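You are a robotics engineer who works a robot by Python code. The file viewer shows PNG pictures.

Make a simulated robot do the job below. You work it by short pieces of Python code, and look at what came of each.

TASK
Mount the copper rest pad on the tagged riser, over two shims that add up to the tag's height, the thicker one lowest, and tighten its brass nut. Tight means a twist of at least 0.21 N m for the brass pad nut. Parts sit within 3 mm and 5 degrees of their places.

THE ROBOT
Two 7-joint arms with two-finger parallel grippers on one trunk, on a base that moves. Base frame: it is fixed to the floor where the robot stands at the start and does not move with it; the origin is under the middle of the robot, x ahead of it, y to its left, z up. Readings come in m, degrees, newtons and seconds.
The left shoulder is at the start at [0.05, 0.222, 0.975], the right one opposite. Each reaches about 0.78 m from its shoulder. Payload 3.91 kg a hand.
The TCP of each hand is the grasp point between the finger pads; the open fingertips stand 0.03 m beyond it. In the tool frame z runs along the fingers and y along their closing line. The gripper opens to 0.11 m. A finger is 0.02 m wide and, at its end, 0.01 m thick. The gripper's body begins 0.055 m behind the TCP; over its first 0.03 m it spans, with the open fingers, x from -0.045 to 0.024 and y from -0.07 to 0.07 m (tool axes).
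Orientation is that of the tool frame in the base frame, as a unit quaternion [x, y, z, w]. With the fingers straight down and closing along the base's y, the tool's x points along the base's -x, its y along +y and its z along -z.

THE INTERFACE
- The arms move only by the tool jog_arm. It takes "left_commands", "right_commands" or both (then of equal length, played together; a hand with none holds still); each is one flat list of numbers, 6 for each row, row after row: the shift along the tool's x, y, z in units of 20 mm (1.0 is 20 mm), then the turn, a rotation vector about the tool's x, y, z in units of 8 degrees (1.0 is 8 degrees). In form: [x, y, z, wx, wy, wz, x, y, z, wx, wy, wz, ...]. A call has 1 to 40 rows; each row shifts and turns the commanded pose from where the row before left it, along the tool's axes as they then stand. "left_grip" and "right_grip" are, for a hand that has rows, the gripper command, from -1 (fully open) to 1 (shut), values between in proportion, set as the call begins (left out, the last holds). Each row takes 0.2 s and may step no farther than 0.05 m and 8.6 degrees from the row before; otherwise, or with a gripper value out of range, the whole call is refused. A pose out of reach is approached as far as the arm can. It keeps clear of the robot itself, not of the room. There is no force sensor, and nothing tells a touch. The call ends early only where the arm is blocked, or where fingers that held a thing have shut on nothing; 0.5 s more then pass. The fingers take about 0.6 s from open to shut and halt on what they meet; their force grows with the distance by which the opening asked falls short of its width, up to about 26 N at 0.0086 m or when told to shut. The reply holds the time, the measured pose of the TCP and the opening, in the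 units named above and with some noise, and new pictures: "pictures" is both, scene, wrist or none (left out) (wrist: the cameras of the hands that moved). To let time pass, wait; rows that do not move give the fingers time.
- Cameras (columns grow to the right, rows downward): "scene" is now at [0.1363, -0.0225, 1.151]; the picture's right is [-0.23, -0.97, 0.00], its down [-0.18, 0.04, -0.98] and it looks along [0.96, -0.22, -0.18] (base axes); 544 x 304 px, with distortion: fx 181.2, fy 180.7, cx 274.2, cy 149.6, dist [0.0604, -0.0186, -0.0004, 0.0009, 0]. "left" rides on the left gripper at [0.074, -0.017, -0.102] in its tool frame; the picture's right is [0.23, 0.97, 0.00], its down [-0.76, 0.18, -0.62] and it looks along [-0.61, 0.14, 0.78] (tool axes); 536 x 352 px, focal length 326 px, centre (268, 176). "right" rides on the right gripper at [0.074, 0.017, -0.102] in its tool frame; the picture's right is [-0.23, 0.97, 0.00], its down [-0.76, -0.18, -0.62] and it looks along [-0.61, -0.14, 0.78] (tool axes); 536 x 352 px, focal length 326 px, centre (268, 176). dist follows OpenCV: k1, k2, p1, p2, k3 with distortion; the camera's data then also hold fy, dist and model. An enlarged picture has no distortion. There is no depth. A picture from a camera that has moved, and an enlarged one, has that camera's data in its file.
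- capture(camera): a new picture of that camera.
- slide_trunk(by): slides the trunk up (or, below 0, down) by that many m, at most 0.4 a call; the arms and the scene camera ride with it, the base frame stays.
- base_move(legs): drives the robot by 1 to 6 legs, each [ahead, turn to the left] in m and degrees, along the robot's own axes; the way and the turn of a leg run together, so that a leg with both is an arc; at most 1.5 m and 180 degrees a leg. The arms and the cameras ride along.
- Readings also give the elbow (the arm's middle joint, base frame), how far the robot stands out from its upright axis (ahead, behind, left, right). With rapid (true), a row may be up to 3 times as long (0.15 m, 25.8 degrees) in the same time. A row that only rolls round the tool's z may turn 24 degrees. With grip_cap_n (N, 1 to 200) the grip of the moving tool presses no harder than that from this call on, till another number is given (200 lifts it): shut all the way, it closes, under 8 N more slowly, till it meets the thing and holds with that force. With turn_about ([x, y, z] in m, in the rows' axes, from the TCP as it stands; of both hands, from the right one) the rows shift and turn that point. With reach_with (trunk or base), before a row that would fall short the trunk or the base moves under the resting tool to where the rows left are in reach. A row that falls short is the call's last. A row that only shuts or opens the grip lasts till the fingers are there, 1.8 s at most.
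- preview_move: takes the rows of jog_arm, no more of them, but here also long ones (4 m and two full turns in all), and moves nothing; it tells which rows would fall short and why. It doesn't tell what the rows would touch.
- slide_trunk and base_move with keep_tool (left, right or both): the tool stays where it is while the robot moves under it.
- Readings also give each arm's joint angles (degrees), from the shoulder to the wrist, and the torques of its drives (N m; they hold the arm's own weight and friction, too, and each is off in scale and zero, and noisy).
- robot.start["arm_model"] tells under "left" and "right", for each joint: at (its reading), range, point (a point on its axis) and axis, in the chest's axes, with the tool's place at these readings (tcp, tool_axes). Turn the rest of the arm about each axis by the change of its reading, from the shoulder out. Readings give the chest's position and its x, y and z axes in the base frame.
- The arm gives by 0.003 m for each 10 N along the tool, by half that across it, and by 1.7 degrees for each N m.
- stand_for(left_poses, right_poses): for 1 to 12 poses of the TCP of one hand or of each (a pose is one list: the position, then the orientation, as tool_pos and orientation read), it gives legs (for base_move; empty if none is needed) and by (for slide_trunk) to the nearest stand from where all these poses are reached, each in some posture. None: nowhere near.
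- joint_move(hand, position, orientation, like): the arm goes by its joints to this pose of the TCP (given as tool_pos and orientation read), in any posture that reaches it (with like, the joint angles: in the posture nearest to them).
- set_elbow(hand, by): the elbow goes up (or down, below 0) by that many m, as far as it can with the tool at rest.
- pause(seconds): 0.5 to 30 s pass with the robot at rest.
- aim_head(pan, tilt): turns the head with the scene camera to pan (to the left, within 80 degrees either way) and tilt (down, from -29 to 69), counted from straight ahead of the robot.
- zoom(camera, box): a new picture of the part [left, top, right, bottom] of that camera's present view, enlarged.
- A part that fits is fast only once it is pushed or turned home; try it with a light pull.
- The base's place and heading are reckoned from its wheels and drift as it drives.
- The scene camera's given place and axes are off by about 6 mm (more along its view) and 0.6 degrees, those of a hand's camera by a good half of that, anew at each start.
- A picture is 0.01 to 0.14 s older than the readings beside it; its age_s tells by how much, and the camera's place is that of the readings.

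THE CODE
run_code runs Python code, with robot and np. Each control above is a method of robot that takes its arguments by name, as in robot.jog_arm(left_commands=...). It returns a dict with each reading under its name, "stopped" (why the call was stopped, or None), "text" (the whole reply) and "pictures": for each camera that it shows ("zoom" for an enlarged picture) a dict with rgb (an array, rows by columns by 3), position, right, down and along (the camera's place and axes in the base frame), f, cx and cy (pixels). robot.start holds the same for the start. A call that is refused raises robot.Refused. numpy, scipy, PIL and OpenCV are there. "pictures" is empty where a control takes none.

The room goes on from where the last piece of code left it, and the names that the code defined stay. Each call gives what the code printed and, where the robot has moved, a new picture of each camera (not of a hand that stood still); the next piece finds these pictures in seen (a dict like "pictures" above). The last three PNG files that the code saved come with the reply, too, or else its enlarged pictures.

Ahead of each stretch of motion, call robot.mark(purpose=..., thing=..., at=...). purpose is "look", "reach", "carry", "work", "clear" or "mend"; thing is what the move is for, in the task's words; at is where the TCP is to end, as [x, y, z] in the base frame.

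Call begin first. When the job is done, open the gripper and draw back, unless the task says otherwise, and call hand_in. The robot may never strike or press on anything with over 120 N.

Request:
begin()

```text
The code runs in /workdir/runs/start0.
t: 0.0
left_tool_pos: [0.4316, 0.174, 1.1705]
left_orientation: [-0.001, 1.0, 0.0, 0.0]
left_width: 0.11
left_joint angles: [150.5, 15.7, -127.4, 52.2, -36.1, 115.2, -151.0]
left_joint torques: [13.09, -1.35, 2.57, -2.58, 0.17, 0.09, 0.1]
left_elbow: [0.207, 0.2898, 1.2206]
right_tool_pos: [0.3806, -0.2278, 1.1307]
right_orientation: [0.0, 1.0, 0.001, 0.0]
right_width: 0.11
right_joint angles: [149.5, 37.7, -111.5, 79.3, -47.3, 115.2, -137.5]
right_joint torques: [9.45, -2.46, 3.73, -2.95, 0.11, 0.15, -0.11]
right_elbow: [0.1809, -0.389, 1.1857]
trunk travel left (down, up): [-0.217, 0.265]
robot x, y, heading: [-0.0037, -0.0033, -0.0]
stands out: [0.478, 0.293, 0.361, 0.461]
chest position: [0.0003, 0.0007, 0.9758]
chest axes: [[1.0, 0.0, 0.0], [0.0, 1.0, 0.0], [0.0, 0.0, 1.0]]
head pan, tilt: [-13.1, 10.5]
at 0 s; pictures: scene, right, left
```

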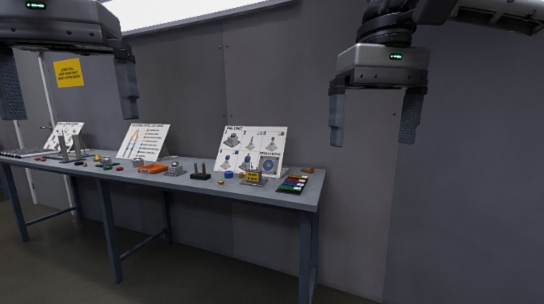

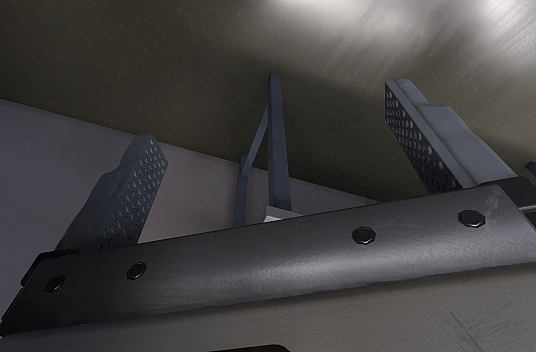

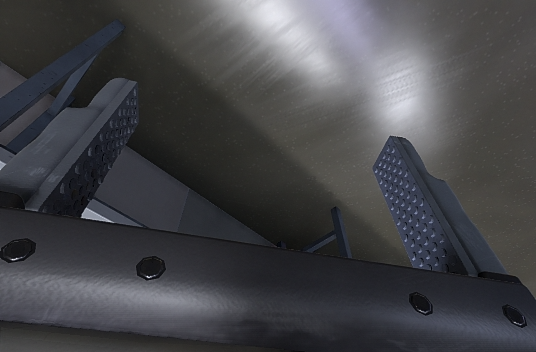

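```python
print(robot.start.keys())
print(robot.start['arm_model'])
from PIL import Image
def save(p,name):
    Image.fromarray(p['rgb']).save(name)
r=robot.zoom(camera='scene',box=[180,110,330,210]); p=r['pictures']['zoom']; print({k:v for k,v in p.items() if k!='rgb'},p['rgb'].shape); save(p,'z1.png')
r=robot.zoom(camera='scene',box=[90,110,220,200]); p=r['pictures']['zoom']; save(p,'z2.png')
r=robot.zoom(camera='scene',box=[0,50,130,190]); p=r['pictures']['zoom']; save(p,'z3.png')
```

```text
dict_keys(['stopped', 'text', 't', 'left_tool_pos', 'left_orientation', 'left_width', 'left_joint angles', 'left_joint torques', 'left_elbow', 'right_tool_pos', 'right_orientation', 'right_width', 'right_joint angles', 'right_joint torques', 'right_elbow', 'trunk travel left (down, up)', 'robot x, y, heading', 'stands out', 'chest position', 'chest axes', 'head pan, tilt', 'pictures', 'arm_model'])
{'left': {'at': [150.52, 15.73, -127.45, 52.19, -36.14, 115.16, -150.99], 'range': [[-66.0, 170.0], [-23.0, 147.0], [-147.0, 147.0], [2.0, 144.0], [-164.0, 164.0], [-115.0, 115.0], [-172.0, 172.0]], 'point': [[0.05, 0.1578, 0.0], [0.05, 0.2222, 0.0], [0.0923, 0.2464, 0.0748], [0.2037, 0.2876, 0.2471], [0.2764, 0.261, 0.3009], [0.4315, 0.1753, 0.3843], [0.4315, 0.1753, 0.3293]], 'axis': [[0.0, -1.0, 0.0], [-0.8705, 0.0, 0.4921], [-0.4737, -0.2711, -0.8379], [0.61, 0.5852, -0.5342], [-0.7922, 0.4375, -0.4254], [0.4837, 0.8753, -0.0006], [0.0001, 0.0007, 1.0]], 'slides': [False, False, False, False, False, False, False], 'tcp': [0.4315, 0.1752, 0.1943], 'tool_axes': [[-1.0, -0.0015, 0.0001], [-0.0015, 1.0, -0.0007], [-0.0001, -0.0007, -1.0]]}, 'right': {'at': [149.52, 37.67, -111.46, 79.35, -47.26, 115.16, -137.53], 'range': [[-66.0, 170.0], [-23.0, 147.0], [-147.0, 147.0], [2.0, 144.0],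 [-164.0, 164.0], [-115.0, 115.0], [-172.0, 172.0]], 'point': [[0.05, -0.1578, 0.0], [0.05, -0.2222, 0.0], [0.0858, -0.2768, 0.0609], [0.1816, -0.3894, 0.2091], [0.2487, -0.3478, 0.2606], [0.3795, -0.2281, 0.3439], [0.3795, -0.2281, 0.2889]], 'axis': [[0.0, -1.0, 0.0], [0.8618, 0.0, -0.5072], [0.4015, -0.6111, 0.6822], [-0.6887, 0.2896, 0.6647], [0.6675, 0.611, 0.4255], [-0.6752, 0.7376, 0.0], [0.0002, 0.0002, -1.0]], 'slides': [False, False, False, False, False, False, False], 'tcp': [0.3795, -0.2281, 0.1539], 'tool_axes': [[-1.0, 0.0, -0.0002], [0.0, 1.0, 0.0002], [0.0002, 0.0002, -1.0]]}}
{'position': array([ 0.1363, -0.0225,  1.151 ]), 'right': array([-0.2271, -0.9739,  0.    ]), 'down': array([-0.1774,  0.0414, -0.9833]), 'along': array([ 0.9576, -0.2233, -0.1822]), 'f': 557.9, 'cx': 329.7, 'cy': 121.8, 'age_s': 0.095} (307, 544, 3)
at 0 s; pictures: z1.png, z2.png, z3.png
```

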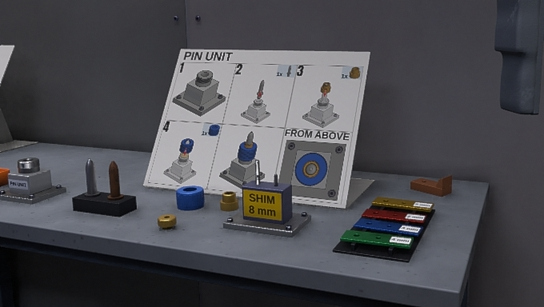

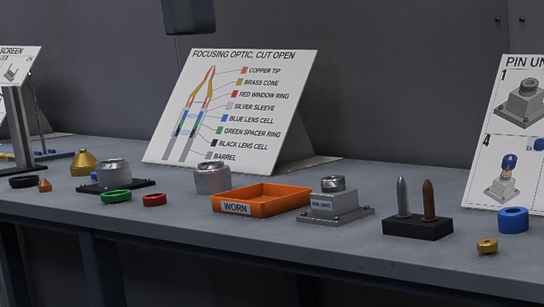

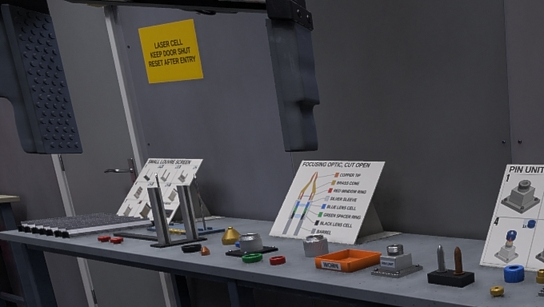

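```python
def Z(cam,box,name):
    r=robot.zoom(camera=cam,box=box); p=r['pictures']['zoom']; save(p,name); return p
zs1=Z('scene',[210,160,270,194],'z1.png')
zs2=Z('scene',[265,163,325,197],'z2.png')
zs3=Z('scene',[235,155,335,215],'z3.png')
for p in (zs1,zs2,zs3): print({k:v for k,v in p.items() if k!='rgb'},p['rgb'].shape)
print({k:v for k,v in robot.start['pictures']['scene'].items() if k!='rgb'})
```

```text
{'position': array([ 0.1363, -0.0225,  1.151 ]), 'right': array([-0.2271, -0.9739,  0.    ]), 'down': array([-0.1774,  0.0414, -0.9833]), 'along': array([ 0.9576, -0.2233, -0.1822]), 'f': 1634.3, 'cx': 578.4, 'cy': -93.4, 'age_s': 0.095} (307, 544, 3)
{'position': array([ 0.1363, -0.0225,  1.151 ]), 'right': array([-0.2271, -0.9739,  0.    ]), 'down': array([-0.1774,  0.0414, -0.9833]), 'along': array([ 0.9576, -0.2233, -0.1822]), 'f': 1638.2, 'cx': 85.3, 'cy': -121.1, 'age_s': 0.095} (307, 544, 3)
{'position': array([ 0.1363, -0.0225,  1.151 ]), 'right': array([-0.2271, -0.9739,  0.    ]), 'down': array([-0.1774,  0.0414, -0.9833]), 'along': array([ 0.9576, -0.2233, -0.1822]), 'f': 932.3, 'cx': 217.3, 'cy': -27.7, 'age_s': 0.095} (307, 544, 3)
{'position': array([ 0.1363, -0.0225,  1.151 ]), 'right': array([-0.2271, -0.9739,  0.    ]), 'down': array([-0.1774,  0.0414, -0.9833]), 'along': array([ 0.9576, -0.2233, -0.1822]), 'f': 181.2, 'cx': 274.2, 'cy': 149.6, 'fy': 180.7, 'dist': array([ 0.0604, -0.0186, -0.0004,  0.0009,  0.    ]), 'model': 'radial', 'age_s': 0.095}
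at 0 s; pictures: z1.png, z2.png, z3.png
```

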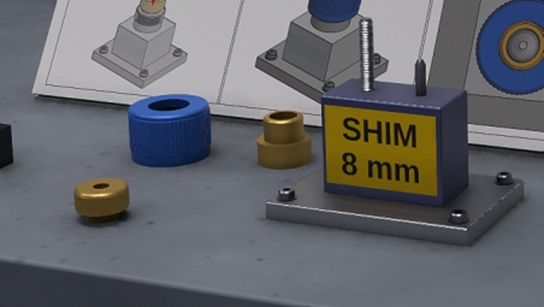

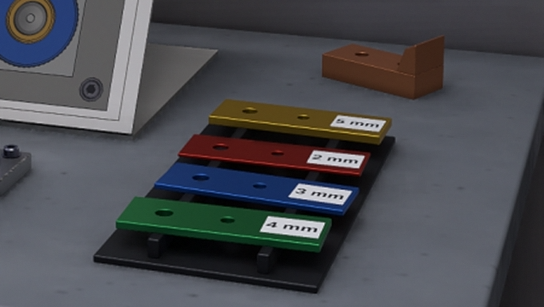

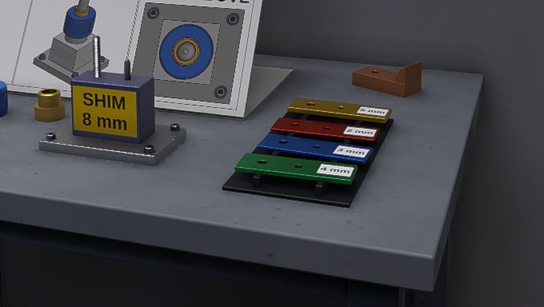

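```python
import cv2
from scipy.spatial.transform import Rotation as Rot
def ray(p,u,v):
    if 'dist' in p:
        K=np.array([[p['f'],0,p['cx']],[0,p.get('fy',p['f']),p['cy']],[0,0,1]])
        x,y=cv2.undistortPoints(np.array([[[u,v]]],float),K,np.array(p['dist']))[0,0]
    else:
        x=(u-p['cx'])/p['f']; y=(v-p['cy'])/p['f']
    d=x*np.array(p['right'])+y*np.array(p['down'])+np.array(p['along'])
    return np.array(p['position']),d/np.linalg.norm(d)
def onz(p,u,v,z):
    o,d=ray(p,u,v); return o+d*(z-o[2])/d[2]
def proj(p,X):
    X=np.atleast_2d(X)-np.array(p['position'])
    c=np.stack([X@np.array(p['right']),X@np.array(p['down']),X@np.array(p['along'])],1)
    x=c[:,0]/c[:,2];y=c[:,1]/c[:,2]
    if 'dist' in p:
        k1,k2,p1,p2,k3=p['dist'];r2=x*x+y*y;s=1+k1*r2+k2*r2**2+k3*r2**3
        x,y=x*s+2*p1*x*y+p2*(r2+2*x*x),y*s+p1*(r2+2*y*y)+2*p2*x*y
    return np.stack([x*p['f']+p['cx'],y*p.get('fy',p['f'])+p['cy']],1)
def tri(rays):
    A=np.zeros((3,3));b=np.zeros(3)
    for o,d in rays:
        M=np.eye(3)-np.outer(d,d);A+=M;b+=M@o
    X=np.linalg.solve(A,b)
    return X,[float(np.linalg.norm(np.cross(X-o,d))) for o,d in rays]
def big(p,name,s=2):
    im=Image.fromarray(p['rgb']); im.resize((im.width*s,im.height*s),Image.LANCZOS).save(name)
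s0=robot.start['pictures']['scene']
big(s0,'z1.png')
za=Z('scene',[0,140,200,304],'z2.png')
zb=Z('scene',[200,140,400,304],'z3.png')
print(onz(s0,118,283,0),onz(s0,25,241,0))
```

```text
[1.47272143 0.77895514 0.        ] [2.18056123 1.86525666 0.        ]
at 0 s; pictures: z1.png, z2.png, z3.png
```

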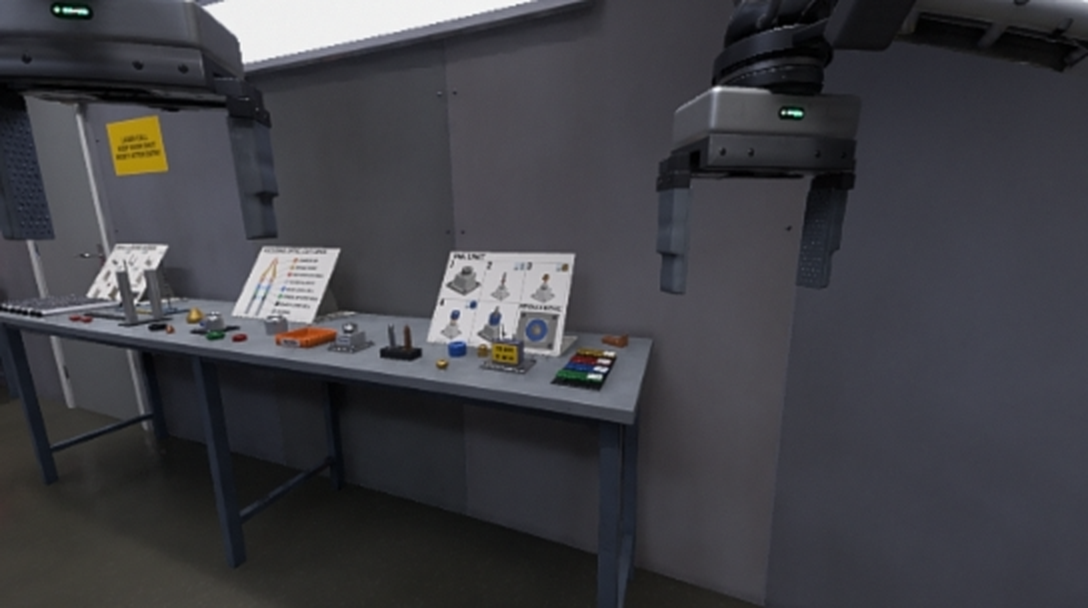

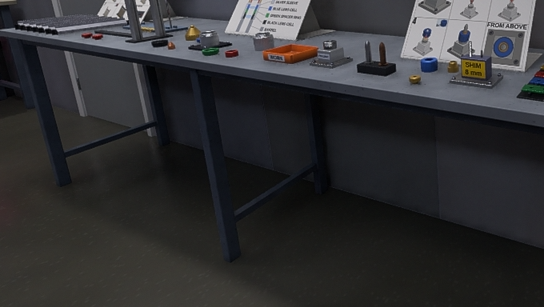

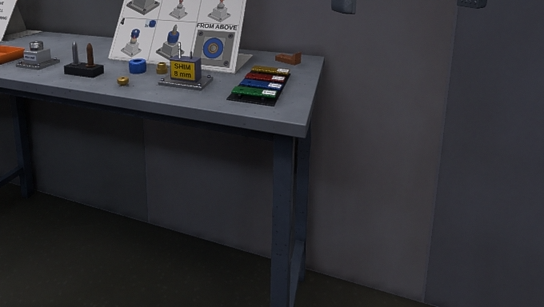

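```python
f1=onz(za,231,261,0); f2=onz(za,62,186,0); f3=onz(za,322,194,0); print(f1,f2,f3)
for z in (0.70,0.75,0.8,0.85,0.9):
    a=onz(zb,306,125,z); b=onz(zb,0,79,z); c=onz(zb,324,57,z); d=onz(za,195,62,z); e=onz(za,0,30,z)
    print(z,a.round(3),b.round(3),c.round(3),d.round(3),e.round(3), np.degrees(np.arctan2(*(d-a)[1::-1])),np.degrees(np.arctan2(*(c-a)[1::-1])))
```

```text
[1.46938395 0.7791486  0.        ] [2.16252756 1.85526212 0.        ] [1.79936386 0.55672572 0.        ]
0.7 [ 0.931 -0.431  0.7  ] [1.507 0.503 0.7  ] [ 1.49  -0.791  0.7  ] [1.811 0.987 0.7  ] [2.824 2.56  0.7  ] 58.19699452596095 -32.766312830295014
0.75 [ 0.843 -0.386  0.75 ] [1.355 0.445 0.75 ] [ 1.34  -0.706  0.75 ] [1.625 0.875 0.75 ] [2.526 2.274 0.75 ] 58.19699452596095 -32.766312830295
0.8 [ 0.755 -0.341  0.8  ] [1.203 0.386 0.8  ] [ 1.19  -0.621  0.8  ] [1.44  0.763 0.8  ] [2.228 1.988 0.8  ] 58.19699452596095 -32.76631283029502
0.85 [ 0.667 -0.295  0.85 ] [1.051 0.328 0.85 ] [ 1.04  -0.535  0.85 ] [1.254 0.651 0.85 ] [1.93  1.701 0.85 ] 58.19699452596095 -32.76631283029501
0.9 [ 0.579 -0.25   0.9  ] [0.899 0.27  0.9  ] [ 0.89 -0.45  0.9 ] [1.068 0.54  0.9  ] [1.632 1.415 0.9  ] 58.19699452596095 -32.766312830295035
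at 0 s; pictures: none, as the robot has not moved
```

```python
th=np.radians(-32.3); N=np.array([np.cos(th),np.sin(th),0]); T=np.array([-np.sin(th),np.cos(th),0])
zt=0.805
pts={'nut':onz(zs1,102,218,zt),'riserFL':onz(zs1,266,220,zt),'riserFR':onz(zs1,469,246,zt),'riserBR':onz(zs1,524,197,zt),'rackFL':onz(zs2,94,262,zt),'rackFR':onz(zs2,318,292,zt),'rackBR':onz(zs2,396,141,zt),'padFL':onz(zs2,322,77,zt),'padFR':onz(zs2,414,99,zt),'padBR':onz(zs2,443,88,zt),'boardR':onz(zs2,131,134,zt),'boardRB':onz(zs2,219,50,zt),'corner':onz(zs3,432,262,zt),'cornerB':onz(zs3,484,74,zt),'blue':onz(zs1,170,155,zt),'ferr':onz(zs1,284,162,zt)}
for k,v in pts.items(): print(k,v.round(3),round(v@N,3),round(v@T,3))
```

```text
nut [1.063 0.042 0.805] 0.876 0.603
riserFL [ 1.039 -0.05   0.805] 0.905 0.513
riserFR [ 0.974 -0.156  0.805] 0.907 0.388
riserBR [ 1.041 -0.2    0.805] 0.987 0.387
rackFL [ 0.904 -0.206  0.805] 0.875 0.309
rackFR [ 0.845 -0.305  0.805] 0.877 0.194
rackBR [ 1.039 -0.432  0.805] 1.109 0.191
padFL [ 1.174 -0.435  0.805] 1.225 0.26
padFR [ 1.114 -0.477  0.805] 1.197 0.192
padBR [ 1.132 -0.507  0.805] 1.227 0.176
boardR [ 1.089 -0.274  0.805] 1.067 0.35
boardRB [ 1.254 -0.385  0.805] 1.266 0.345
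corner [ 0.739 -0.331  0.805] 0.802 0.115
cornerB [ 1.18  -0.617  0.805] 1.327 0.109
blue [1.166 0.005 0.805] 0.983 0.627
ferr [ 1.136 -0.065  0.805] 0.995 0.552
at 0 s; pictures: none, as the robot has not moved
```

```python
def Rdown(yaw):  # yaw 0: tool x along -x
    return Rot.from_euler('z',yaw,degrees=True)*Rot.from_quat([0,1,0,0])
def W(n,t,z): return n*N+t*T+np.array([0,0,z])
def pose(P,R): return list(map(float,P))+list(map(float,R.as_quat()))
h=-32.3
for yw in (90,-90):
  for padyaw in (yw-22,-22):
    rp=[pose(W(1.08,0.215,0.845),Rdown(h+yw)),pose(W(0.96,0.215,0.845),Rdown(h+yw)),pose(W(0.945,0.40,0.90),Rdown(h+yw)),pose(W(0.945,0.40,0.98),Rdown(h+yw)),pose(W(1.225,0.22,0.84),Rdown(h+padyaw))]
    lp=[pose(W(0.876,0.603,0.84),Rdown(h)),pose(W(0.945,0.465,0.96),Rdown(h))]
    for l in (lp,None):
        try:
            r=robot.stand_for(right_poses=rp,**({'left_poses':l} if l else {})); print(yw,padyaw,bool(l),r['text'] if r else r)
        except Exception as e: print(e)
```

```text
90 68 True legs: [[0.0, 5.7], [0.7537, 0.0], [0.0, -20.7]]
by: 0.0
90 68 False legs: [[0.6, 0.0], [0.0, 15.0]]
by: 0.0
90 -22 True legs: [[0.0, 5.7], [0.7537, 0.0], [0.0, -20.7]]
by: 0.0
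90 -22 False legs: [[0.6, 0.0], [0.0, 15.0]]
by: 0.0
-90 -112 True legs: [[0.0, 5.7], [0.7537, 0.0], [0.0, -20.7]]
by: 0.0
-90 -112 False legs: [[0.6, 0.0], [0.0, 15.0]]
by: 0.0
-90 -22 True legs: [[0.0, 5.7], [0.7537, 0.0], [0.0, -20.7]]
by: 0.0
-90 -22 False legs: [[0.6, 0.0], [0.0, 15.0]]
by: 0.0
at 0 s; pictures: scene
```

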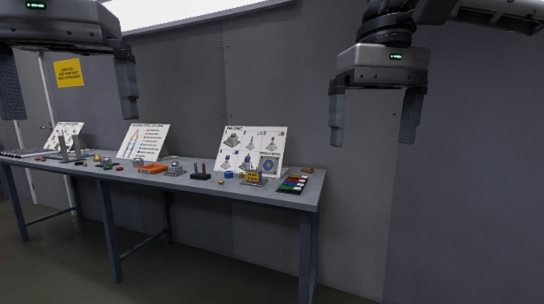

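```python
from scipy.optimize import least_squares
AM=robot.start['arm_model']
def fk(hand,q,full=False):
    m=AM[hand]; R=np.eye(3); t=np.zeros(3); P=[]
    for i in range(7):
        a=np.array(m['axis'][i]);a=a/np.linalg.norm(a);p=np.array(m['point'][i])
        P.append(R@p+t)
        Ri=Rot.from_rotvec(a*np.radians(q[i]-m['at'][i])).as_matrix()
        t=R@(p-Ri@p)+t; R=R@Ri
    X=R@np.array(m['tcp'])+t; A=R@np.array(m['tool_axes']).T
    return (X,A,P) if full else (X,A)
def ik(hand,X,R,q0,w=1e-4):
    lo,hi=np.array(AM[hand]['range']).T; mid=(lo+hi)/2; half=(hi-lo)/2
    def f(q):
        x,A=fk(hand,q); return np.r_[(x-X),0.2*(Rot.from_matrix(A)*R.inv()).as_rotvec(),w*10*((q-mid)/half)**3,w*(q-q0)/100]
    s=least_squares(f,np.clip(q0,lo+.5,hi-.5),bounds=(lo,hi)); return s.x,np.linalg.norm(s.fun[:6])
def test(n,t,hd,zc):
    C=W(n,t,zc);Rc=Rot.from_euler('z',hd,degrees=True)
    for hand,L in (('right',[('yel',W(1.08,0.215,0.845),90),('blue',W(0.96,0.215,0.845),90),('ris',W(0.945,0.40,0.90),90),('risup',W(0.945,0.40,0.98),90),('pad',W(1.225,0.22,0.84),68),('nut',W(0.876,0.603,0.84),60),('stud',W(0.945,0.465,0.95),60)]),('left',[('nut',W(0.876,0.603,0.84),0),('stud',W(0.945,0.465,0.95),0)])):
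        q=np.array(robot.start[hand+'_joint angles'])
        for nm,P,yw in L:
            q,e=ik(hand,Rc.inv().apply(P-C),Rc.inv()*Rdown(h+yw),q); print(hand,nm,q.round(0),round(e,4),'elbow z',(fk(hand,q,True)[2][3][2]+zc).round(3))
for a in ((0.54,0.42,-7.3,0.975),(0.55,0.42,-7.3,1.08)):
    print(a);test(*a)
for n in (1.25,1.3,1.35,1.4):
    r=robot.stand_for(right_poses=[pose(W(n,0.6,0.9),Rdown(h+90))],left_poses=[pose(W(n-0.05,1.0,0.9),Rdown(h-90))]); print(n,r['text'] if r else r)
```

```text
(0.54, 0.42, -7.3, 0.975)
right yel [ 143.   65. -147.  123.  -97.   79. -172.] 0.1233 elbow z 1.074
right blue [  59.   77.  -41.  138.  -85.  115. -172.] 0.0807 elbow z 0.948
right ris [  85.   48.  -59.  119.  -80.  115. -172.] 0.0008 elbow z 0.965
right risup [ 105.   47.  -69.  111.  -67.  115. -172.] 0.0055 elbow z 1.04
right pad [ 132.   54. -147.   92.  -91.   63. -172.] 0.1189 elbow z 1.085
right nut [ 107.   11.  -99.   97.  -74.   83. -131.] 0.0 elbow z 1.061
right stud [ 121.   38.  -96.  106.  -63.   96. -147.] 0.0 elbow z 1.101
left nut [ 108.   20. -100.  104.  -74.   82. -123.] 0.0 elbow z 1.062
left stud [ 119.  -11.  -95.   65.  -60.   93. -129.] 0.0 elbow z 1.115
(0.55, 0.42, -7.3, 1.08)
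right yel [ 124.   66. -147.  121. -110.   68. -172.] 0.1004 elbow z 1.141
right blue [ 128.   76. -147.  140. -108.   80. -172.] 0.0681 elbow z 1.117
right ris [  87.   54.  -84.  126.  -90.   94. -172.] 0.0031 elbow z 1.072
right risup [  91.   52.  -71.  123.  -79.  106. -172.] 0.0 elbow z 1.088
right pad [ 118.   54. -147.   90.  -97.   53. -172.] 0.0998 elbow z 1.151
right nut [  93.   10. -103.   99.  -89.   77. -126.] 0.0 elbow z 1.092
right stud [ 108.   40.  -99.  116.  -76.   87. -141.] 0.0 elbow z 1.152
left nut [  94.   20. -104.  107.  -90.   77. -119.] 0.0 elbow z 1.094
left stud [ 106.   -9.  -97.   78.  -72.   85. -121.] 0.0 elbow z 1.16
1.25 legs: None
by: None
1.3 legs: None
by: None
1.35 legs: None
by: None
1.4 legs: None
by: None
at 0 s; pictures: scene
```

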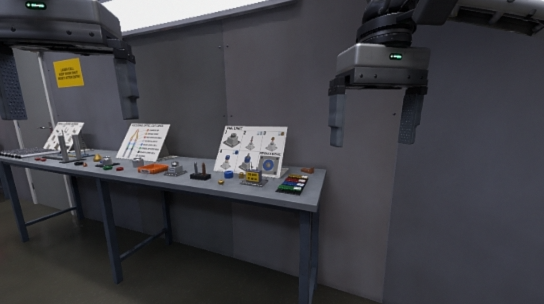

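```python
def endof(legs,x=-0.0037,y=-0.0033,a=0):
    for d,t in legs:
        tr=np.radians(t);ar=np.radians(a)
        if abs(tr)<1e-6: x+=d*np.cos(ar);y+=d*np.sin(ar)
        else: x+=d/tr*(np.sin(ar+tr)-np.sin(ar));y+=d/tr*(np.cos(ar)-np.cos(ar+tr))
        a+=t
    P=np.array([x,y,0]);return round(P@N,3),round(P@T,3),round(a-h,1)
for n in (1.1,1.15,1.2,1.22):
    r=robot.stand_for(right_poses=[pose(W(n,0.24,0.85),Rdown(h-90))],left_poses=[pose(W(n,0.66,0.85),Rdown(h))]); print(n,r['legs'] and endof(r['legs']),r['by'])
for n in (1.2,1.25,1.3,1.35):
    r=robot.stand_for(right_poses=[pose(W(n,0.7,0.85),Rdown(h-90))]); print(n,r['legs'] and endof(r['legs']),r['by'])
def test(n,t,hd,zc):
    C=W(n,t,zc);Rc=Rot.from_euler('z',hd,degrees=True)
    for hand,L in (('right',[('yel',W(1.08,0.215,0.845),-90),('blue',W(0.96,0.215,0.845),-90),('ris',W(0.945,0.40,0.90),-90),('risup',W(0.945,0.40,0.98),-90),('pad',W(1.225,0.22,0.84),-112),('padup',W(1.225,0.22,0.92),-112),('nut',W(0.876,0.603,0.84),-60),('stud',W(0.945,0.465,0.95),-60)]),('left',[('nut',W(0.876,0.603,0.84),0),('stud',W(0.945,0.465,0.95),0),('stud',W(0.945,0.465,0.95),90)])):
        q=np.array(robot.start[hand+'_joint angles'])
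        for nm,P,yw in L:
            q,e=ik(hand,Rc.inv().apply(P-C),Rc.inv()*Rdown(h+yw),q); print(hand,nm,q.round(0),round(e,4),'elbow z',(fk(hand,q,True)[2][3][2]+zc).round(3))
for a in ((0.54,0.42,-7.3,0.975),(0.56,0.44,-7.3,1.04)):
    print(a);test(*a)
```

```text
1.1 (np.float64(0.593), np.float64(0.459), 2.3) 0.0
1.15 (np.float64(0.616), np.float64(0.563), 2.3) 0.1
1.2 None None
1.22 None None
1.2 (np.float64(0.582), np.float64(0.897), 32.3) 0.0
1.25 (np.float64(0.559), np.float64(0.793), 62.3) 0.0
1.3 (np.float64(0.575), np.float64(0.627), 92.3) 0.0
1.35 (np.float64(0.575), np.float64(0.627), 92.3) 0.0
(0.54, 0.42, -7.3, 0.975)
right yel [103.  77. -94. 100. -86.  98. -42.] 0.0 elbow z 0.993
right blue [ 12. 115. -12. 129. -70.  76. -34.] 0.0 elbow z 1.097
right ris [-37. 135.  51. 119. -58.  77.  -7.] 0.0 elbow z 1.144
right risup [-31. 137.  56. 111. -49.  88. -11.] 0.0 elbow z 1.166
right pad [-60. 138.  31.  49. -49.  79. -51.] 0.0 elbow z 1.073
right padup [-56. 140.  36.  41. -51.  91. -54.] 0.0 elbow z 1.093
right nut [-66. 147.  75. 118. -74.  64. -14.] 0.0861 elbow z 1.076
right stud [-43. 146.  64. 106. -53.  84. -34.] 0.0 elbow z 1.156
left nut [ 108.   20. -100.  104.  -74.   82. -123.] 0.0 elbow z 1.062
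left stud [ 119.  -11.  -95.   65.  -60.   93. -129.] 0.0 elbow z 1.115
left stud [121. -11. -97.  65. -57.  91. -40.] 0.0 elbow z 1.122
(0.56, 0.44, -7.3, 1.04)
right yel [ 80.  84. -80. 106. -91.  90. -42.] 0.0 elbow z 1.034
right blue [ 20. 112. -33. 134. -82.  68. -32.] 0.0 elbow z 1.139
right ris [-40. 132.  44. 129. -67.  68.  -1.] 0.0 elbow z 1.192
right risup [-31. 132.  50. 124. -55.  79.  -6.] 0.0 elbow z 1.213
right pad [-60. 134.  25.  60. -48.  67. -50.] 0.0 elbow z 1.128
right padup [-53. 133.  28.  58. -51.  79. -50.] 0.0 elbow z 1.154
right nut [-66. 147.  66. 124. -80.  55. -10.] 0.087 elbow z 1.138
right stud [-45. 142.  59. 118. -60.  75. -28.] 0.0 elbow z 1.205
left nut [ 100.   18. -102.  110.  -84.   78. -115.] 0.0 elbow z 1.087
left stud [ 113.  -11.  -95.   76.  -66.   87. -120.] 0.0 elbow z 1.149
left stud [114. -11. -97.  76. -64.  85. -30.] 0.0 elbow z 1.154
at 0 s; pictures: scene
```

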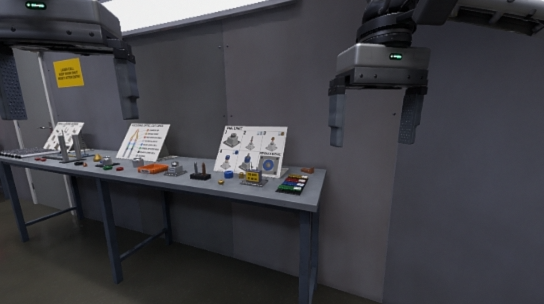

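```python
def f(v):
    x,y,a=-0.0037,-0.0033,0
    for d,t in ([0.28,v[0]],[v[1],-10.3-v[0]]):
        tr=np.radians(t);ar=np.radians(a);x+=d/tr*(np.sin(ar+tr)-np.sin(ar));y+=d/tr*(np.cos(ar)-np.cos(ar+tr));a+=t
    return np.array([x,y])-W(0.565,0.45,0)[:2]
v=least_squares(f,[15,0.4]).x; legs=[[0.28,float(v[0])],[float(v[1]),float(-10.3-v[0])]]; print(legs,endof(legs))
robot.mark(purpose='reach',thing='5 mm shim',at=list(map(float,W(1.0,0.38,1.13))))
r=robot.base_move(legs=legs); print(r['text'])
r=robot.aim_head(pan=-32,tilt=42); print(r['text']); last=r; s1=r['pictures']['scene']; big(s1,'z1.png')
```

```text
[[0.28, 19.27867934211943], [0.45337852552041263, -29.57867934211943]] (np.float64(0.565), np.float64(0.45), 22.0)
t: 4.5
left_tool_pos: [1.1798, 0.1978, 1.1708]
left_orientation: [0.077, 0.997, 0.0, 0.0]
left_width: 0.11
left_joint angles: [150.5, 15.8, -127.4, 52.2, -36.2, 115.2, -151.0]
left_joint torques: [13.29, -0.93, 2.58, -2.44, 0.16, 0.06, 0.11]
left_elbow: [0.9724, 0.3443, 1.2234]
right_tool_pos: [1.0658, -0.1915, 1.1292]
right_orientation: [0.079, 0.997, 0.0, 0.0]
right_width: 0.11
right_joint angles: [149.5, 37.7, -111.3, 79.3, -47.3, 115.2, -137.5]
right_joint torques: [9.43, -1.74, 3.64, -2.67, 0.06, 0.14, -0.1]
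right_elbow: [0.8462, -0.3195, 1.1841]
trunk travel left (down, up): [-0.217, 0.265]
robot x, y, heading: [0.7283, 0.0893, -9.2]
stands out: [0.478, 0.293, 0.362, 0.461]
chest position: [0.7267, 0.0916, 0.9752]
chest axes: [[0.9878, -0.1559, -0.0001], [0.1559, 0.9878, 0.0], [0.0001, 0.0, 1.0]]
head pan, tilt: [-13.1, 10.5]
t: 5.9
left_tool_pos: [1.1802, 0.1977, 1.1708]
left_orientation: [0.077, 0.997, 0.0, 0.0]
left_width: 0.11
left_joint angles: [150.5, 15.8, -127.4, 52.2, -36.2, 115.2, -151.0]
left_joint torques: [12.95, -1.73, 2.54, -2.52, 0.16, 0.1, 0.11]
left_elbow: [0.9724, 0.3443, 1.2234]
right_tool_pos: [1.0662, -0.1918, 1.1292]
right_orientation: [0.079, 0.997, 0.0, 0.0]
right_width: 0.11
right_joint angles: [149.5, 37.7, -111.3, 79.3, -47.3, 115.2, -137.5]
right_joint torques: [9.41, -2.44, 3.58, -3.01, 0.09, 0.15, -0.1]
right_elbow: [0.8449, -0.3214, 1.1857]
trunk travel left (down, up): [-0.217, 0.265]
robot x, y, heading: [0.7288, 0.0893, -9.2]
stands out: [0.478, 0.293, 0.362, 0.461]
chest position: [0.7272, 0.0916, 0.9752]
chest axes: [[0.9877, -0.156, 0.0], [0.156, 0.9877, 0.0], [0.0, 0.0, 1.0]]
head pan, tilt: [-32.0, 42.0]
at 6 s; pictures: scene, right, left, z1.png
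```

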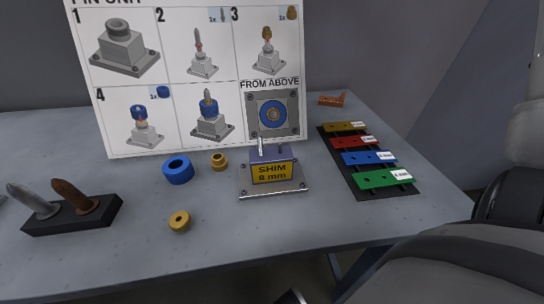

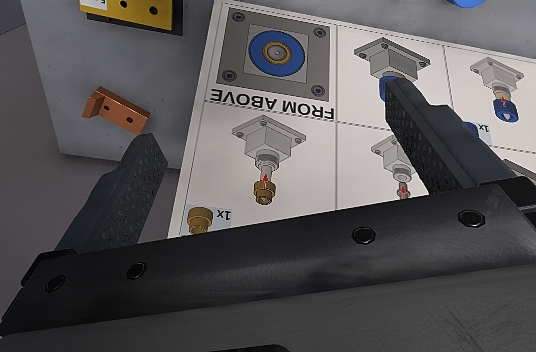

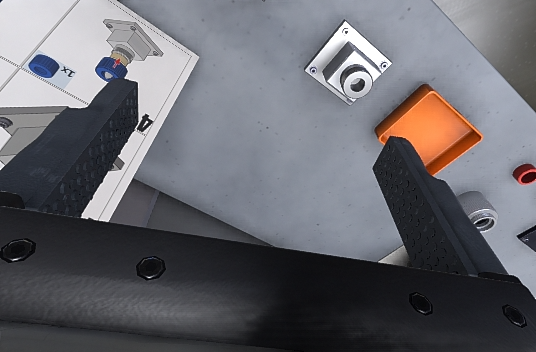

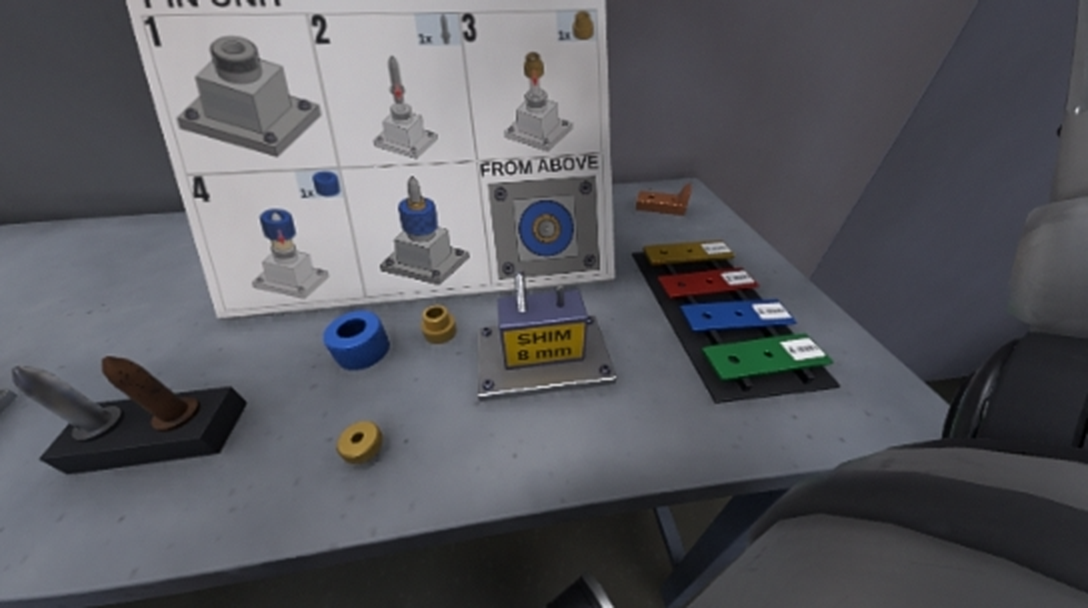

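```python
def ZB(cam,box,name,s=2):
    r=robot.zoom(camera=cam,box=box); p=r['pictures']['zoom']; big(p,name,s); return p
def info(p): print({k:(v.tolist() if hasattr(v,'tolist') else v) for k,v in p.items() if k!='rgb'},p['rgb'].shape)
R1=seen['right'];L1=seen['left']
a1=ZB('scene',[212,132,332,200],'z1.png');info(a1)
a2=ZB('scene',[310,116,410,172],'z2.png');info(a2)
a3=ZB('scene',[305,82,365,116],'z3.png');info(a3)
info(R1);info(s1)
```

```text
{'position': [0.8318, 0.0284, 1.0983], 'right': [-0.6561, -0.7547, 0.0], 'down': [-0.5053, 0.4393, -0.7427], 'along': [0.5605, -0.4873, -0.6696], 'f': 819.1, 'cx': 281.9, 'cy': 79.6, 'age_s': 0.078} (307, 544, 3)
{'position': [0.8318, 0.0284, 1.0983], 'right': [-0.6561, -0.7547, 0.0], 'down': [-0.5053, 0.4393, -0.7427], 'along': [0.5605, -0.4873, -0.6696], 'f': 996.6, 'cx': -188.9, 'cy': 184.1, 'age_s': 0.078} (307, 544, 3)
{'position': [0.8318, 0.0284, 1.0983], 'right': [-0.6561, -0.7547, 0.0], 'down': [-0.5053, 0.4393, -0.7427], 'along': [0.5605, -0.4873, -0.6696], 'f': 1638.2, 'cx': -269.3, 'cy': 606.3, 'age_s': 0.078} (307, 544, 3)
{'position': [0.9948, -0.1624, 1.2314], 'right': [0.3764, 0.9265, 0.0002], 'down': [0.7251, -0.2948, 0.6224], 'along': [0.5767, -0.2342, -0.7827], 'f': 325.5, 'cx': 268.0, 'cy': 176.0, 'age_s': 0.105} (352, 536, 3)
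{'position': [0.8318, 0.0284, 1.0983], 'right': [-0.6561, -0.7547, 0.0], 'down': [-0.5053, 0.4393, -0.7427], 'along': [0.5605, -0.4873, -0.6696], 'f': 181.2, 'cx': 274.2, 'cy': 149.6, 'fy': 180.7, 'dist': [0.0604, -0.0186, -0.0004, 0.0009, 0.0], 'model': 'radial', 'age_s': 0.078} (304, 544, 3)
at 6 s; pictures: z1.png, z2.png, z3.png
```

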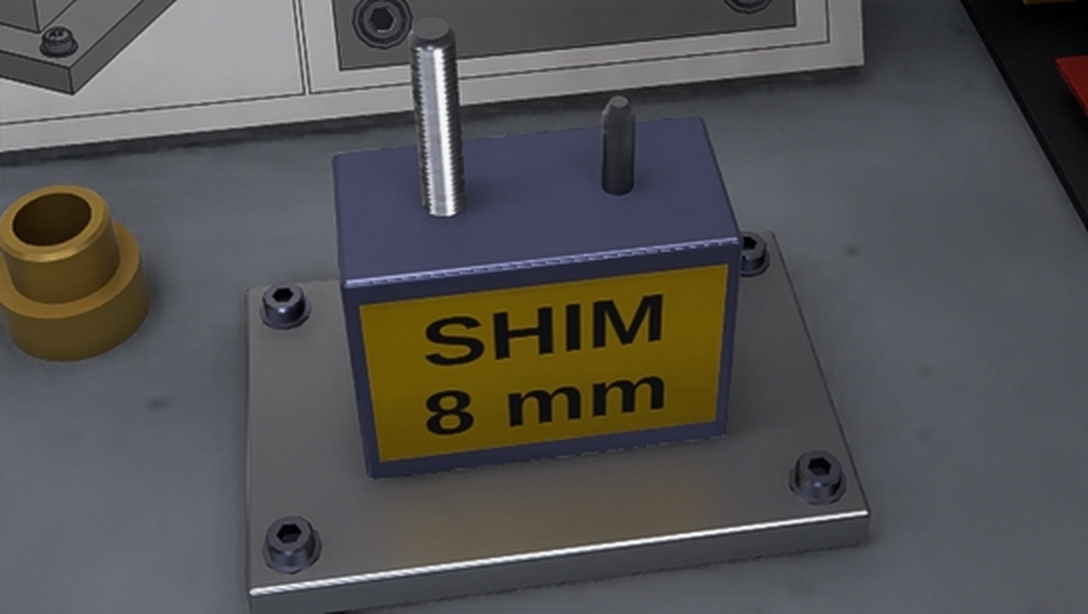

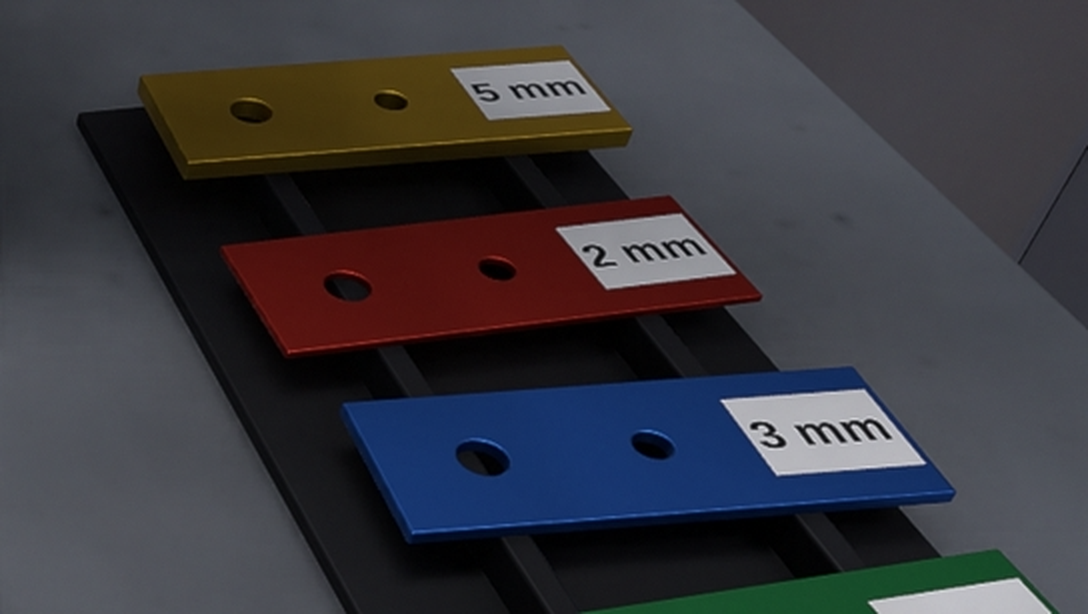

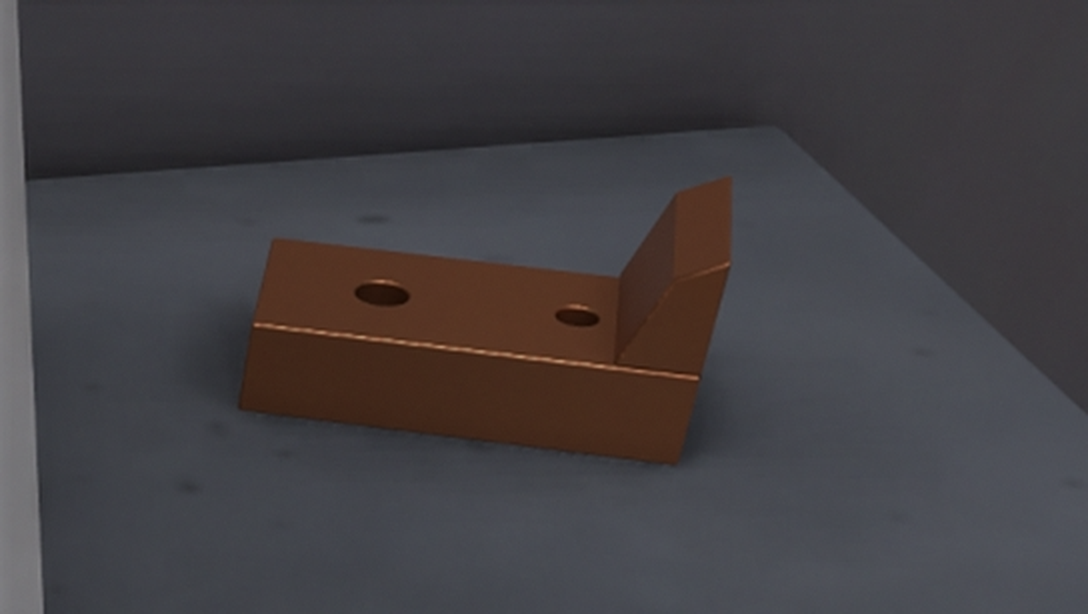

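```python
b1=ZB('right',[70,0,200,85],'z1.png');info(b1)
b2=ZB('right',[70,78,170,144],'z2.png');info(b2)
a4=ZB('scene',[150,203,210,237],'z3.png');info(a4)
```

```text
{'position': [0.9948, -0.1624, 1.2314], 'right': [0.3764, 0.9265, 0.0002], 'down': [0.7251, -0.2948, 0.6224], 'along': [0.5767, -0.2342, -0.7827], 'f': 1341.9, 'cx': 816.4, 'cy': 725.7, 'age_s': 0.105} (352, 536, 3)
{'position': [0.9948, -0.1624, 1.2314], 'right': [0.3764, 0.9265, 0.0002], 'down': [0.7251, -0.2948, 0.6224], 'along': [0.5767, -0.2342, -0.7827], 'f': 1735.8, 'cx': 1057.3, 'cy': 522.7, 'age_s': 0.105} (352, 536, 3)
{'position': [0.8318, 0.0284, 1.0983], 'right': [-0.6561, -0.7547, 0.0], 'down': [-0.5053, 0.4393, -0.7427], 'along': [0.5605, -0.4873, -0.6696], 'f': 1642.1, 'cx': 1107.1, 'cy': -473.6, 'age_s': 0.078} (307, 544, 3)
at 6 s; pictures: z1.png, z2.png, z3.png
```

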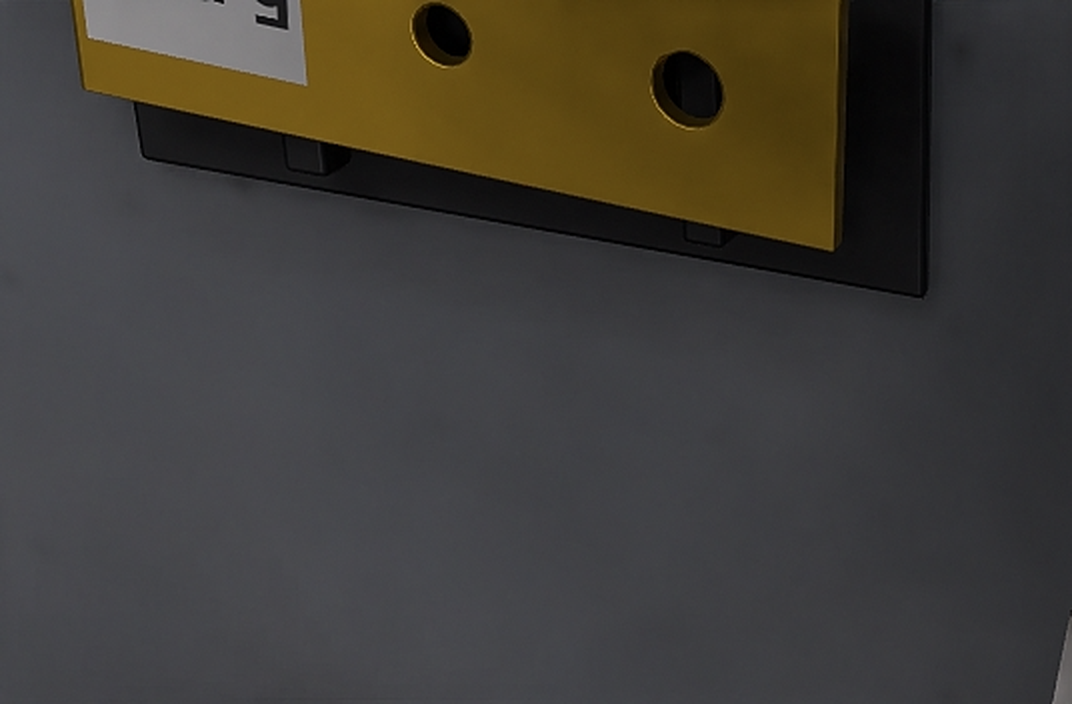

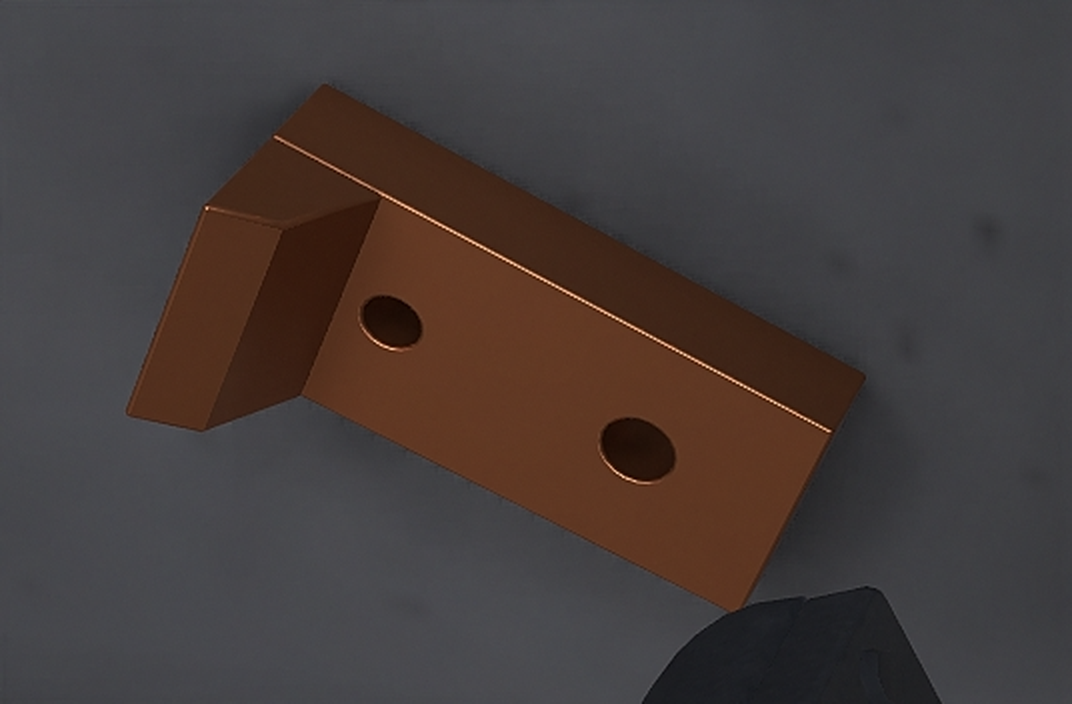

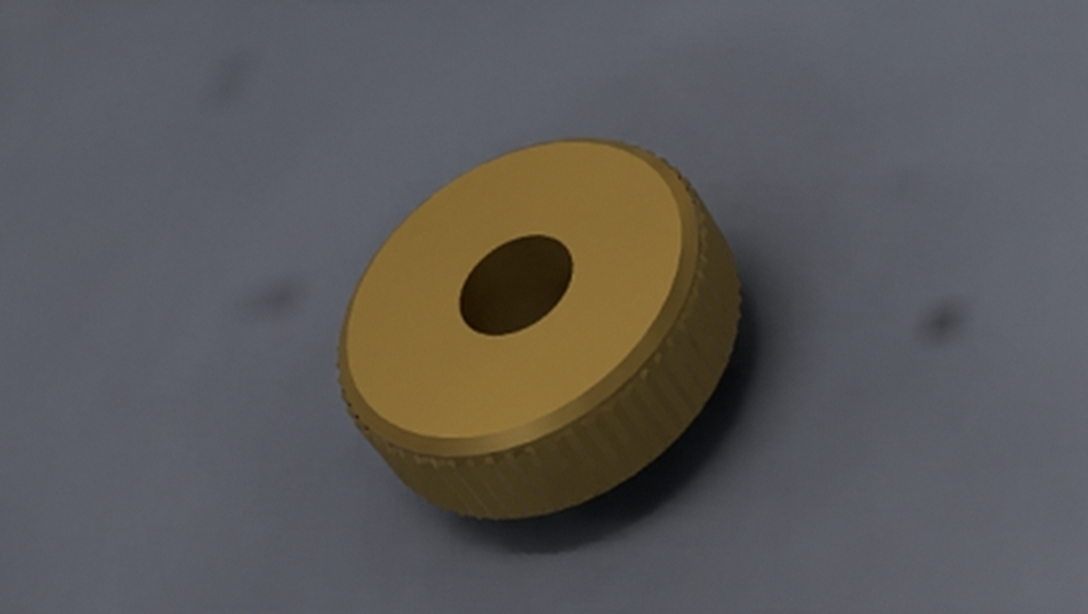

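```python
OBS=[]  # (cam,pic,name,u,v)
def add(cam,p,d,s=2):
    for k,(u,v) in d.items(): OBS.append((cam,p,k,u/s,v/s))
add('scene',a2,{'yB':(251,110),'yS':(391,100),'yBL':(139,76),'yBR':(563,46),'yFL':(188,163),'yFR':(632,129),'ylBL':(450,69),'ylBR':(570,60),'rackBL':(78,114),
 'bB':(483,457),'bS':(652,444),'bBL':(342,404),'bBR':(853,367),'bFL':(412,531),'bFR':(955,490),'rB':(347,285),'rS':(497,268)})
add('right',b1,{'yB':(687,90),'yS':(442,35),'yBL':(835,250),'yBR':(84,90),'ylBL':(307,85),'ylBR':(88,38),'rackBL':(923,296)})
add('scene',a3,{'pB':(382,292),'pS':(577,315),'pFLt':(254,324),'pFRt':(699,377),'pFLb':(240,408),'pFRb':(676,463),'pBLt':(273,239),'pfF':(729,264),'pfB':(731,177)})
add('right',b2,{'pB':(637,451),'pS':(391,323),'pFLt':(830,431),'pFRt':(275,137),'pFLb':(866,376),'pFRb':(325,84),'pBLt':(738,612),'pfF':(206,208),'pfB':(127,414)})
add('scene',a1,{'studT':(433,30),'dowT':(618,101),'rFL':(343,283),'rFR':(739,240),'rBL':(333,157),'rBR':(702,117),'scFL':(290,531),'scFR':(820,465),'scBL':(283,294)})
add('scene',a4,{'nut':(516,285)})
def ntz(X): X=np.array(X); return np.array([X@N,X@T,X[2]])
names=sorted({o[2] for o in OBS})
for n in names:
    rs=[ray(p,u,v) for c,p,k,u,v in OBS if k==n]
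    if len(rs)>1:
        X,e=tri(rs);print(n,ntz(X).round(4),np.round(e,4))
print(ntz(last['right_tool_pos']),ntz(last['left_tool_pos']),ntz(s1['position']))
for nm,a,b in (('stud',ray(zs1,366,20),ray(a1,433/2,15)),('nut',ray(zs1,101,185),ray(a4,258,142.5)),('rFR',ray(zs1,441,111),ray(a1,739/2,120)),('yB',ray(zs2,250,110),ray(a2,125.5,55))):
    X,e=tri([a,b]);print(nm,ntz(X).round(4),e)
```

```text
pB [1.1659 0.2461 0.8478] [0.0051 0.0051]
pBLt [1.1876 0.2571 0.8478] [0.0049 0.0049]
pFLb [1.1594 0.27   0.8321] [0.005 0.005]
pFLt [1.1591 0.27   0.8474] [0.0047 0.0047]
pFRb [1.131  0.2067 0.8318] [0.0056 0.0056]
pFRt [1.131  0.2069 0.8471] [0.0056 0.0056]
pS [1.1532 0.2178 0.8476] [0.0054 0.0054]
pfB [1.1595 0.1938 0.8666] [0.0057 0.0057]
pfF [1.131  0.2071 0.8662] [0.0056 0.0056]
rackBL [1.0503 0.3108 0.8334] [0.0043 0.0043]
yB [1.0249 0.283  0.8488] [0.0047 0.0047]
yBL [1.0416 0.302  0.8486] [0.0044 0.0044]
yBR [1.0383 0.2045 0.8485] [0.0059 0.0059]
yS [1.0236 0.2518 0.8488] [0.0052 0.0052]
ylBL [1.0326 0.234  0.8491] [0.0053 0.0053]
ylBR [1.0316 0.2066 0.8492] [0.0058 0.0058]
[1.00370695 0.40760526 1.1292    ] [0.89193656 0.79775091 1.1708    ] [0.68791319 0.46847972 1.0983    ]
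stud [0.9198 0.4555 0.9226] [0.001676221469446502, 0.0016762214694462417]
nut [0.8454 0.5852 0.8375] [0.0041721239118868905, 0.004172123911886886]
rFR [0.8999 0.4019 0.8817] [0.0015451384756779054, 0.0015451384756777712]
yB [1.041  0.2683 0.8373] [0.0010092653872339253, 0.001009265387233486]
at 6 s; pictures: none, as the robot has not moved
```

```python
for k in ('yBL','yFL','yBR','yFR','bBL','bFL','bBR','bFR','rB'):
    o=[x for x in OBS if x[2]==k and x[0]=='scene'][0]; print(k,ntz(onz(o[1],o[3],o[4],0.84)).round(4))
ST={'last':last}
def cur(hand):
    r=ST['last']; return np.array(r[hand+'_tool_pos']),Rot.from_quat(r[hand+'_orientation'])
CMD={hd:cur(hd) for hd in ('left','right')}
def gw(w): return float(np.clip(1-2*w/0.11,-1,1))
from scipy.spatial.transform import Slerp
from scipy.interpolate import CubicSpline, PchipInterpolator
def plan(P0,R0,pts,R1,step=0.03,rstep=7.5,n=None,ease=True):
    pts=[np.array(P0)]+[np.array(p) for p in pts]
    Pp=np.array(pts)
    for _ in range(4):   # round the corners
        if len(Pp)>2:
            Q=[Pp[0]]
            for i in range(len(Pp)-1):
                if i>0: Q.append(.75*Pp[i]+.25*Pp[i+1])
                if i<len(Pp)-2: Q.append(.25*Pp[i]+.75*Pp[i+1])
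            Q.append(Pp[-1]);Pp=np.array(Q)
    s=np.r_[0,np.cumsum(np.linalg.norm(np.diff(Pp,axis=0),axis=1))]; L=s[-1]
    rv=(R1*R0.inv()).as_rotvec(); ang=np.degrees(np.linalg.norm(rv))
    m=max(L/step,ang/rstep,1e-6)
    if n is None: n=int(np.ceil(m))+(2 if ease and m>2 else 0)
    w=np.ones(n)
    if ease and n>4: w[[0,-1]]=1/3;w[[1,-2]]=2/3
    u=np.cumsum(w)/w.sum()
    return [(np.array([np.interp(t*L,s,Pp[:,j]) for j in range(3)]),Rot.from_rotvec(rv*t)*R0) for t in u]
def rows(P0,R0,poses):
    out=[]
    for P,R in poses:
        out+=list(R0.inv().apply(P-P0)/0.02)+list(np.degrees((R0.inv()*R).as_rotvec())/8);P0,R0=P,R
    return [float(x) for x in out]
def yawof(R): x=-R.apply([1,0,0]); return np.degrees(np.arctan2(x@T,x@N))
def rep(hand,r=None):
    r=r or ST['last'];P=np.array(r[hand+'_tool_pos']);R=Rot.from_quat(r[hand+'_orientation'])
    print(hand,'t',r['t'],'stopped',r['stopped'],'ntz',ntz(P).round(4),'cmd',ntz(CMD[hand][0]).round(4),'yaw %.2f'%yawof(R),'zax',ntz(R.apply([0,0,1])).round(3),'w',r[hand+'_width'],'\n q',r[hand+'_joint angles'],'tau',r[hand+'_joint torques'],'chest',r['chest position'],'elbow',ntz(r[hand+'_elbow']).round(3))
def play(hand,poses,w=None,preview=False,quiet=False,**kw):
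    P0,R0=CMD[hand]; a={hand+'_commands':rows(P0,R0,poses)}
    if preview:
        print(robot.preview_move(**a)['text']);return
    if w is not None: a[hand+'_grip']=gw(w)
    r=robot.jog_arm(**a,**kw); ST['last']=r; CMD[hand]=poses[-1]
    if r['stopped']: print(r['text']); CMD[hand]=cur(hand)
    if not quiet: rep(hand)
    return r
def go(hand,pts,R1=None,w=None,step=0.03,rstep=7.5,n=None,**kw):
    P0,R0=CMD[hand]; return play(hand,plan(P0,R0,pts,R0 if R1 is None else R1,step,rstep,n),w,**kw)
go('right',[W(1.035,0.21,0.96)],Rdown(h-92),preview=True)
robot.mark(purpose='reach',thing='5 mm shim',at=W(1.035,0.21,0.85).tolist())
r=go('right',[W(1.035,0.21,0.96)],Rdown(h-92),w=0.05,rstep=8.3)
```

```text
yBL [1.0527 0.2918 0.84  ]
yFL [1.0186 0.2928 0.84  ]
yBR [1.0497 0.1886 0.84  ]
yFR [1.0158 0.1902 0.84  ]
bBL [0.9404 0.2916 0.84  ]
bFL [0.9073 0.2931 0.84  ]
bBR [0.9354 0.1894 0.84  ]
bFR [0.902  0.1913 0.84  ]
rB [0.9738 0.2759 0.84  ]
every row is in reach
right t 9.3 stopped None ntz [1.0338 0.2095 0.959 ] cmd [1.035 0.21  0.96 ] yaw -91.91 zax [ 0.001  0.002 -1.   ] w 0.0495 
 q [151.9, 81.9, -122.9, 106.0, -73.9, 114.9, -39.5] tau [6.59, -7.77, 5.05, -0.64, 0.02, 0.18, -0.09] chest [0.7271, 0.0915, 0.975] elbow [0.846 0.029 1.021]
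at 9 s; pictures: scene, right
```

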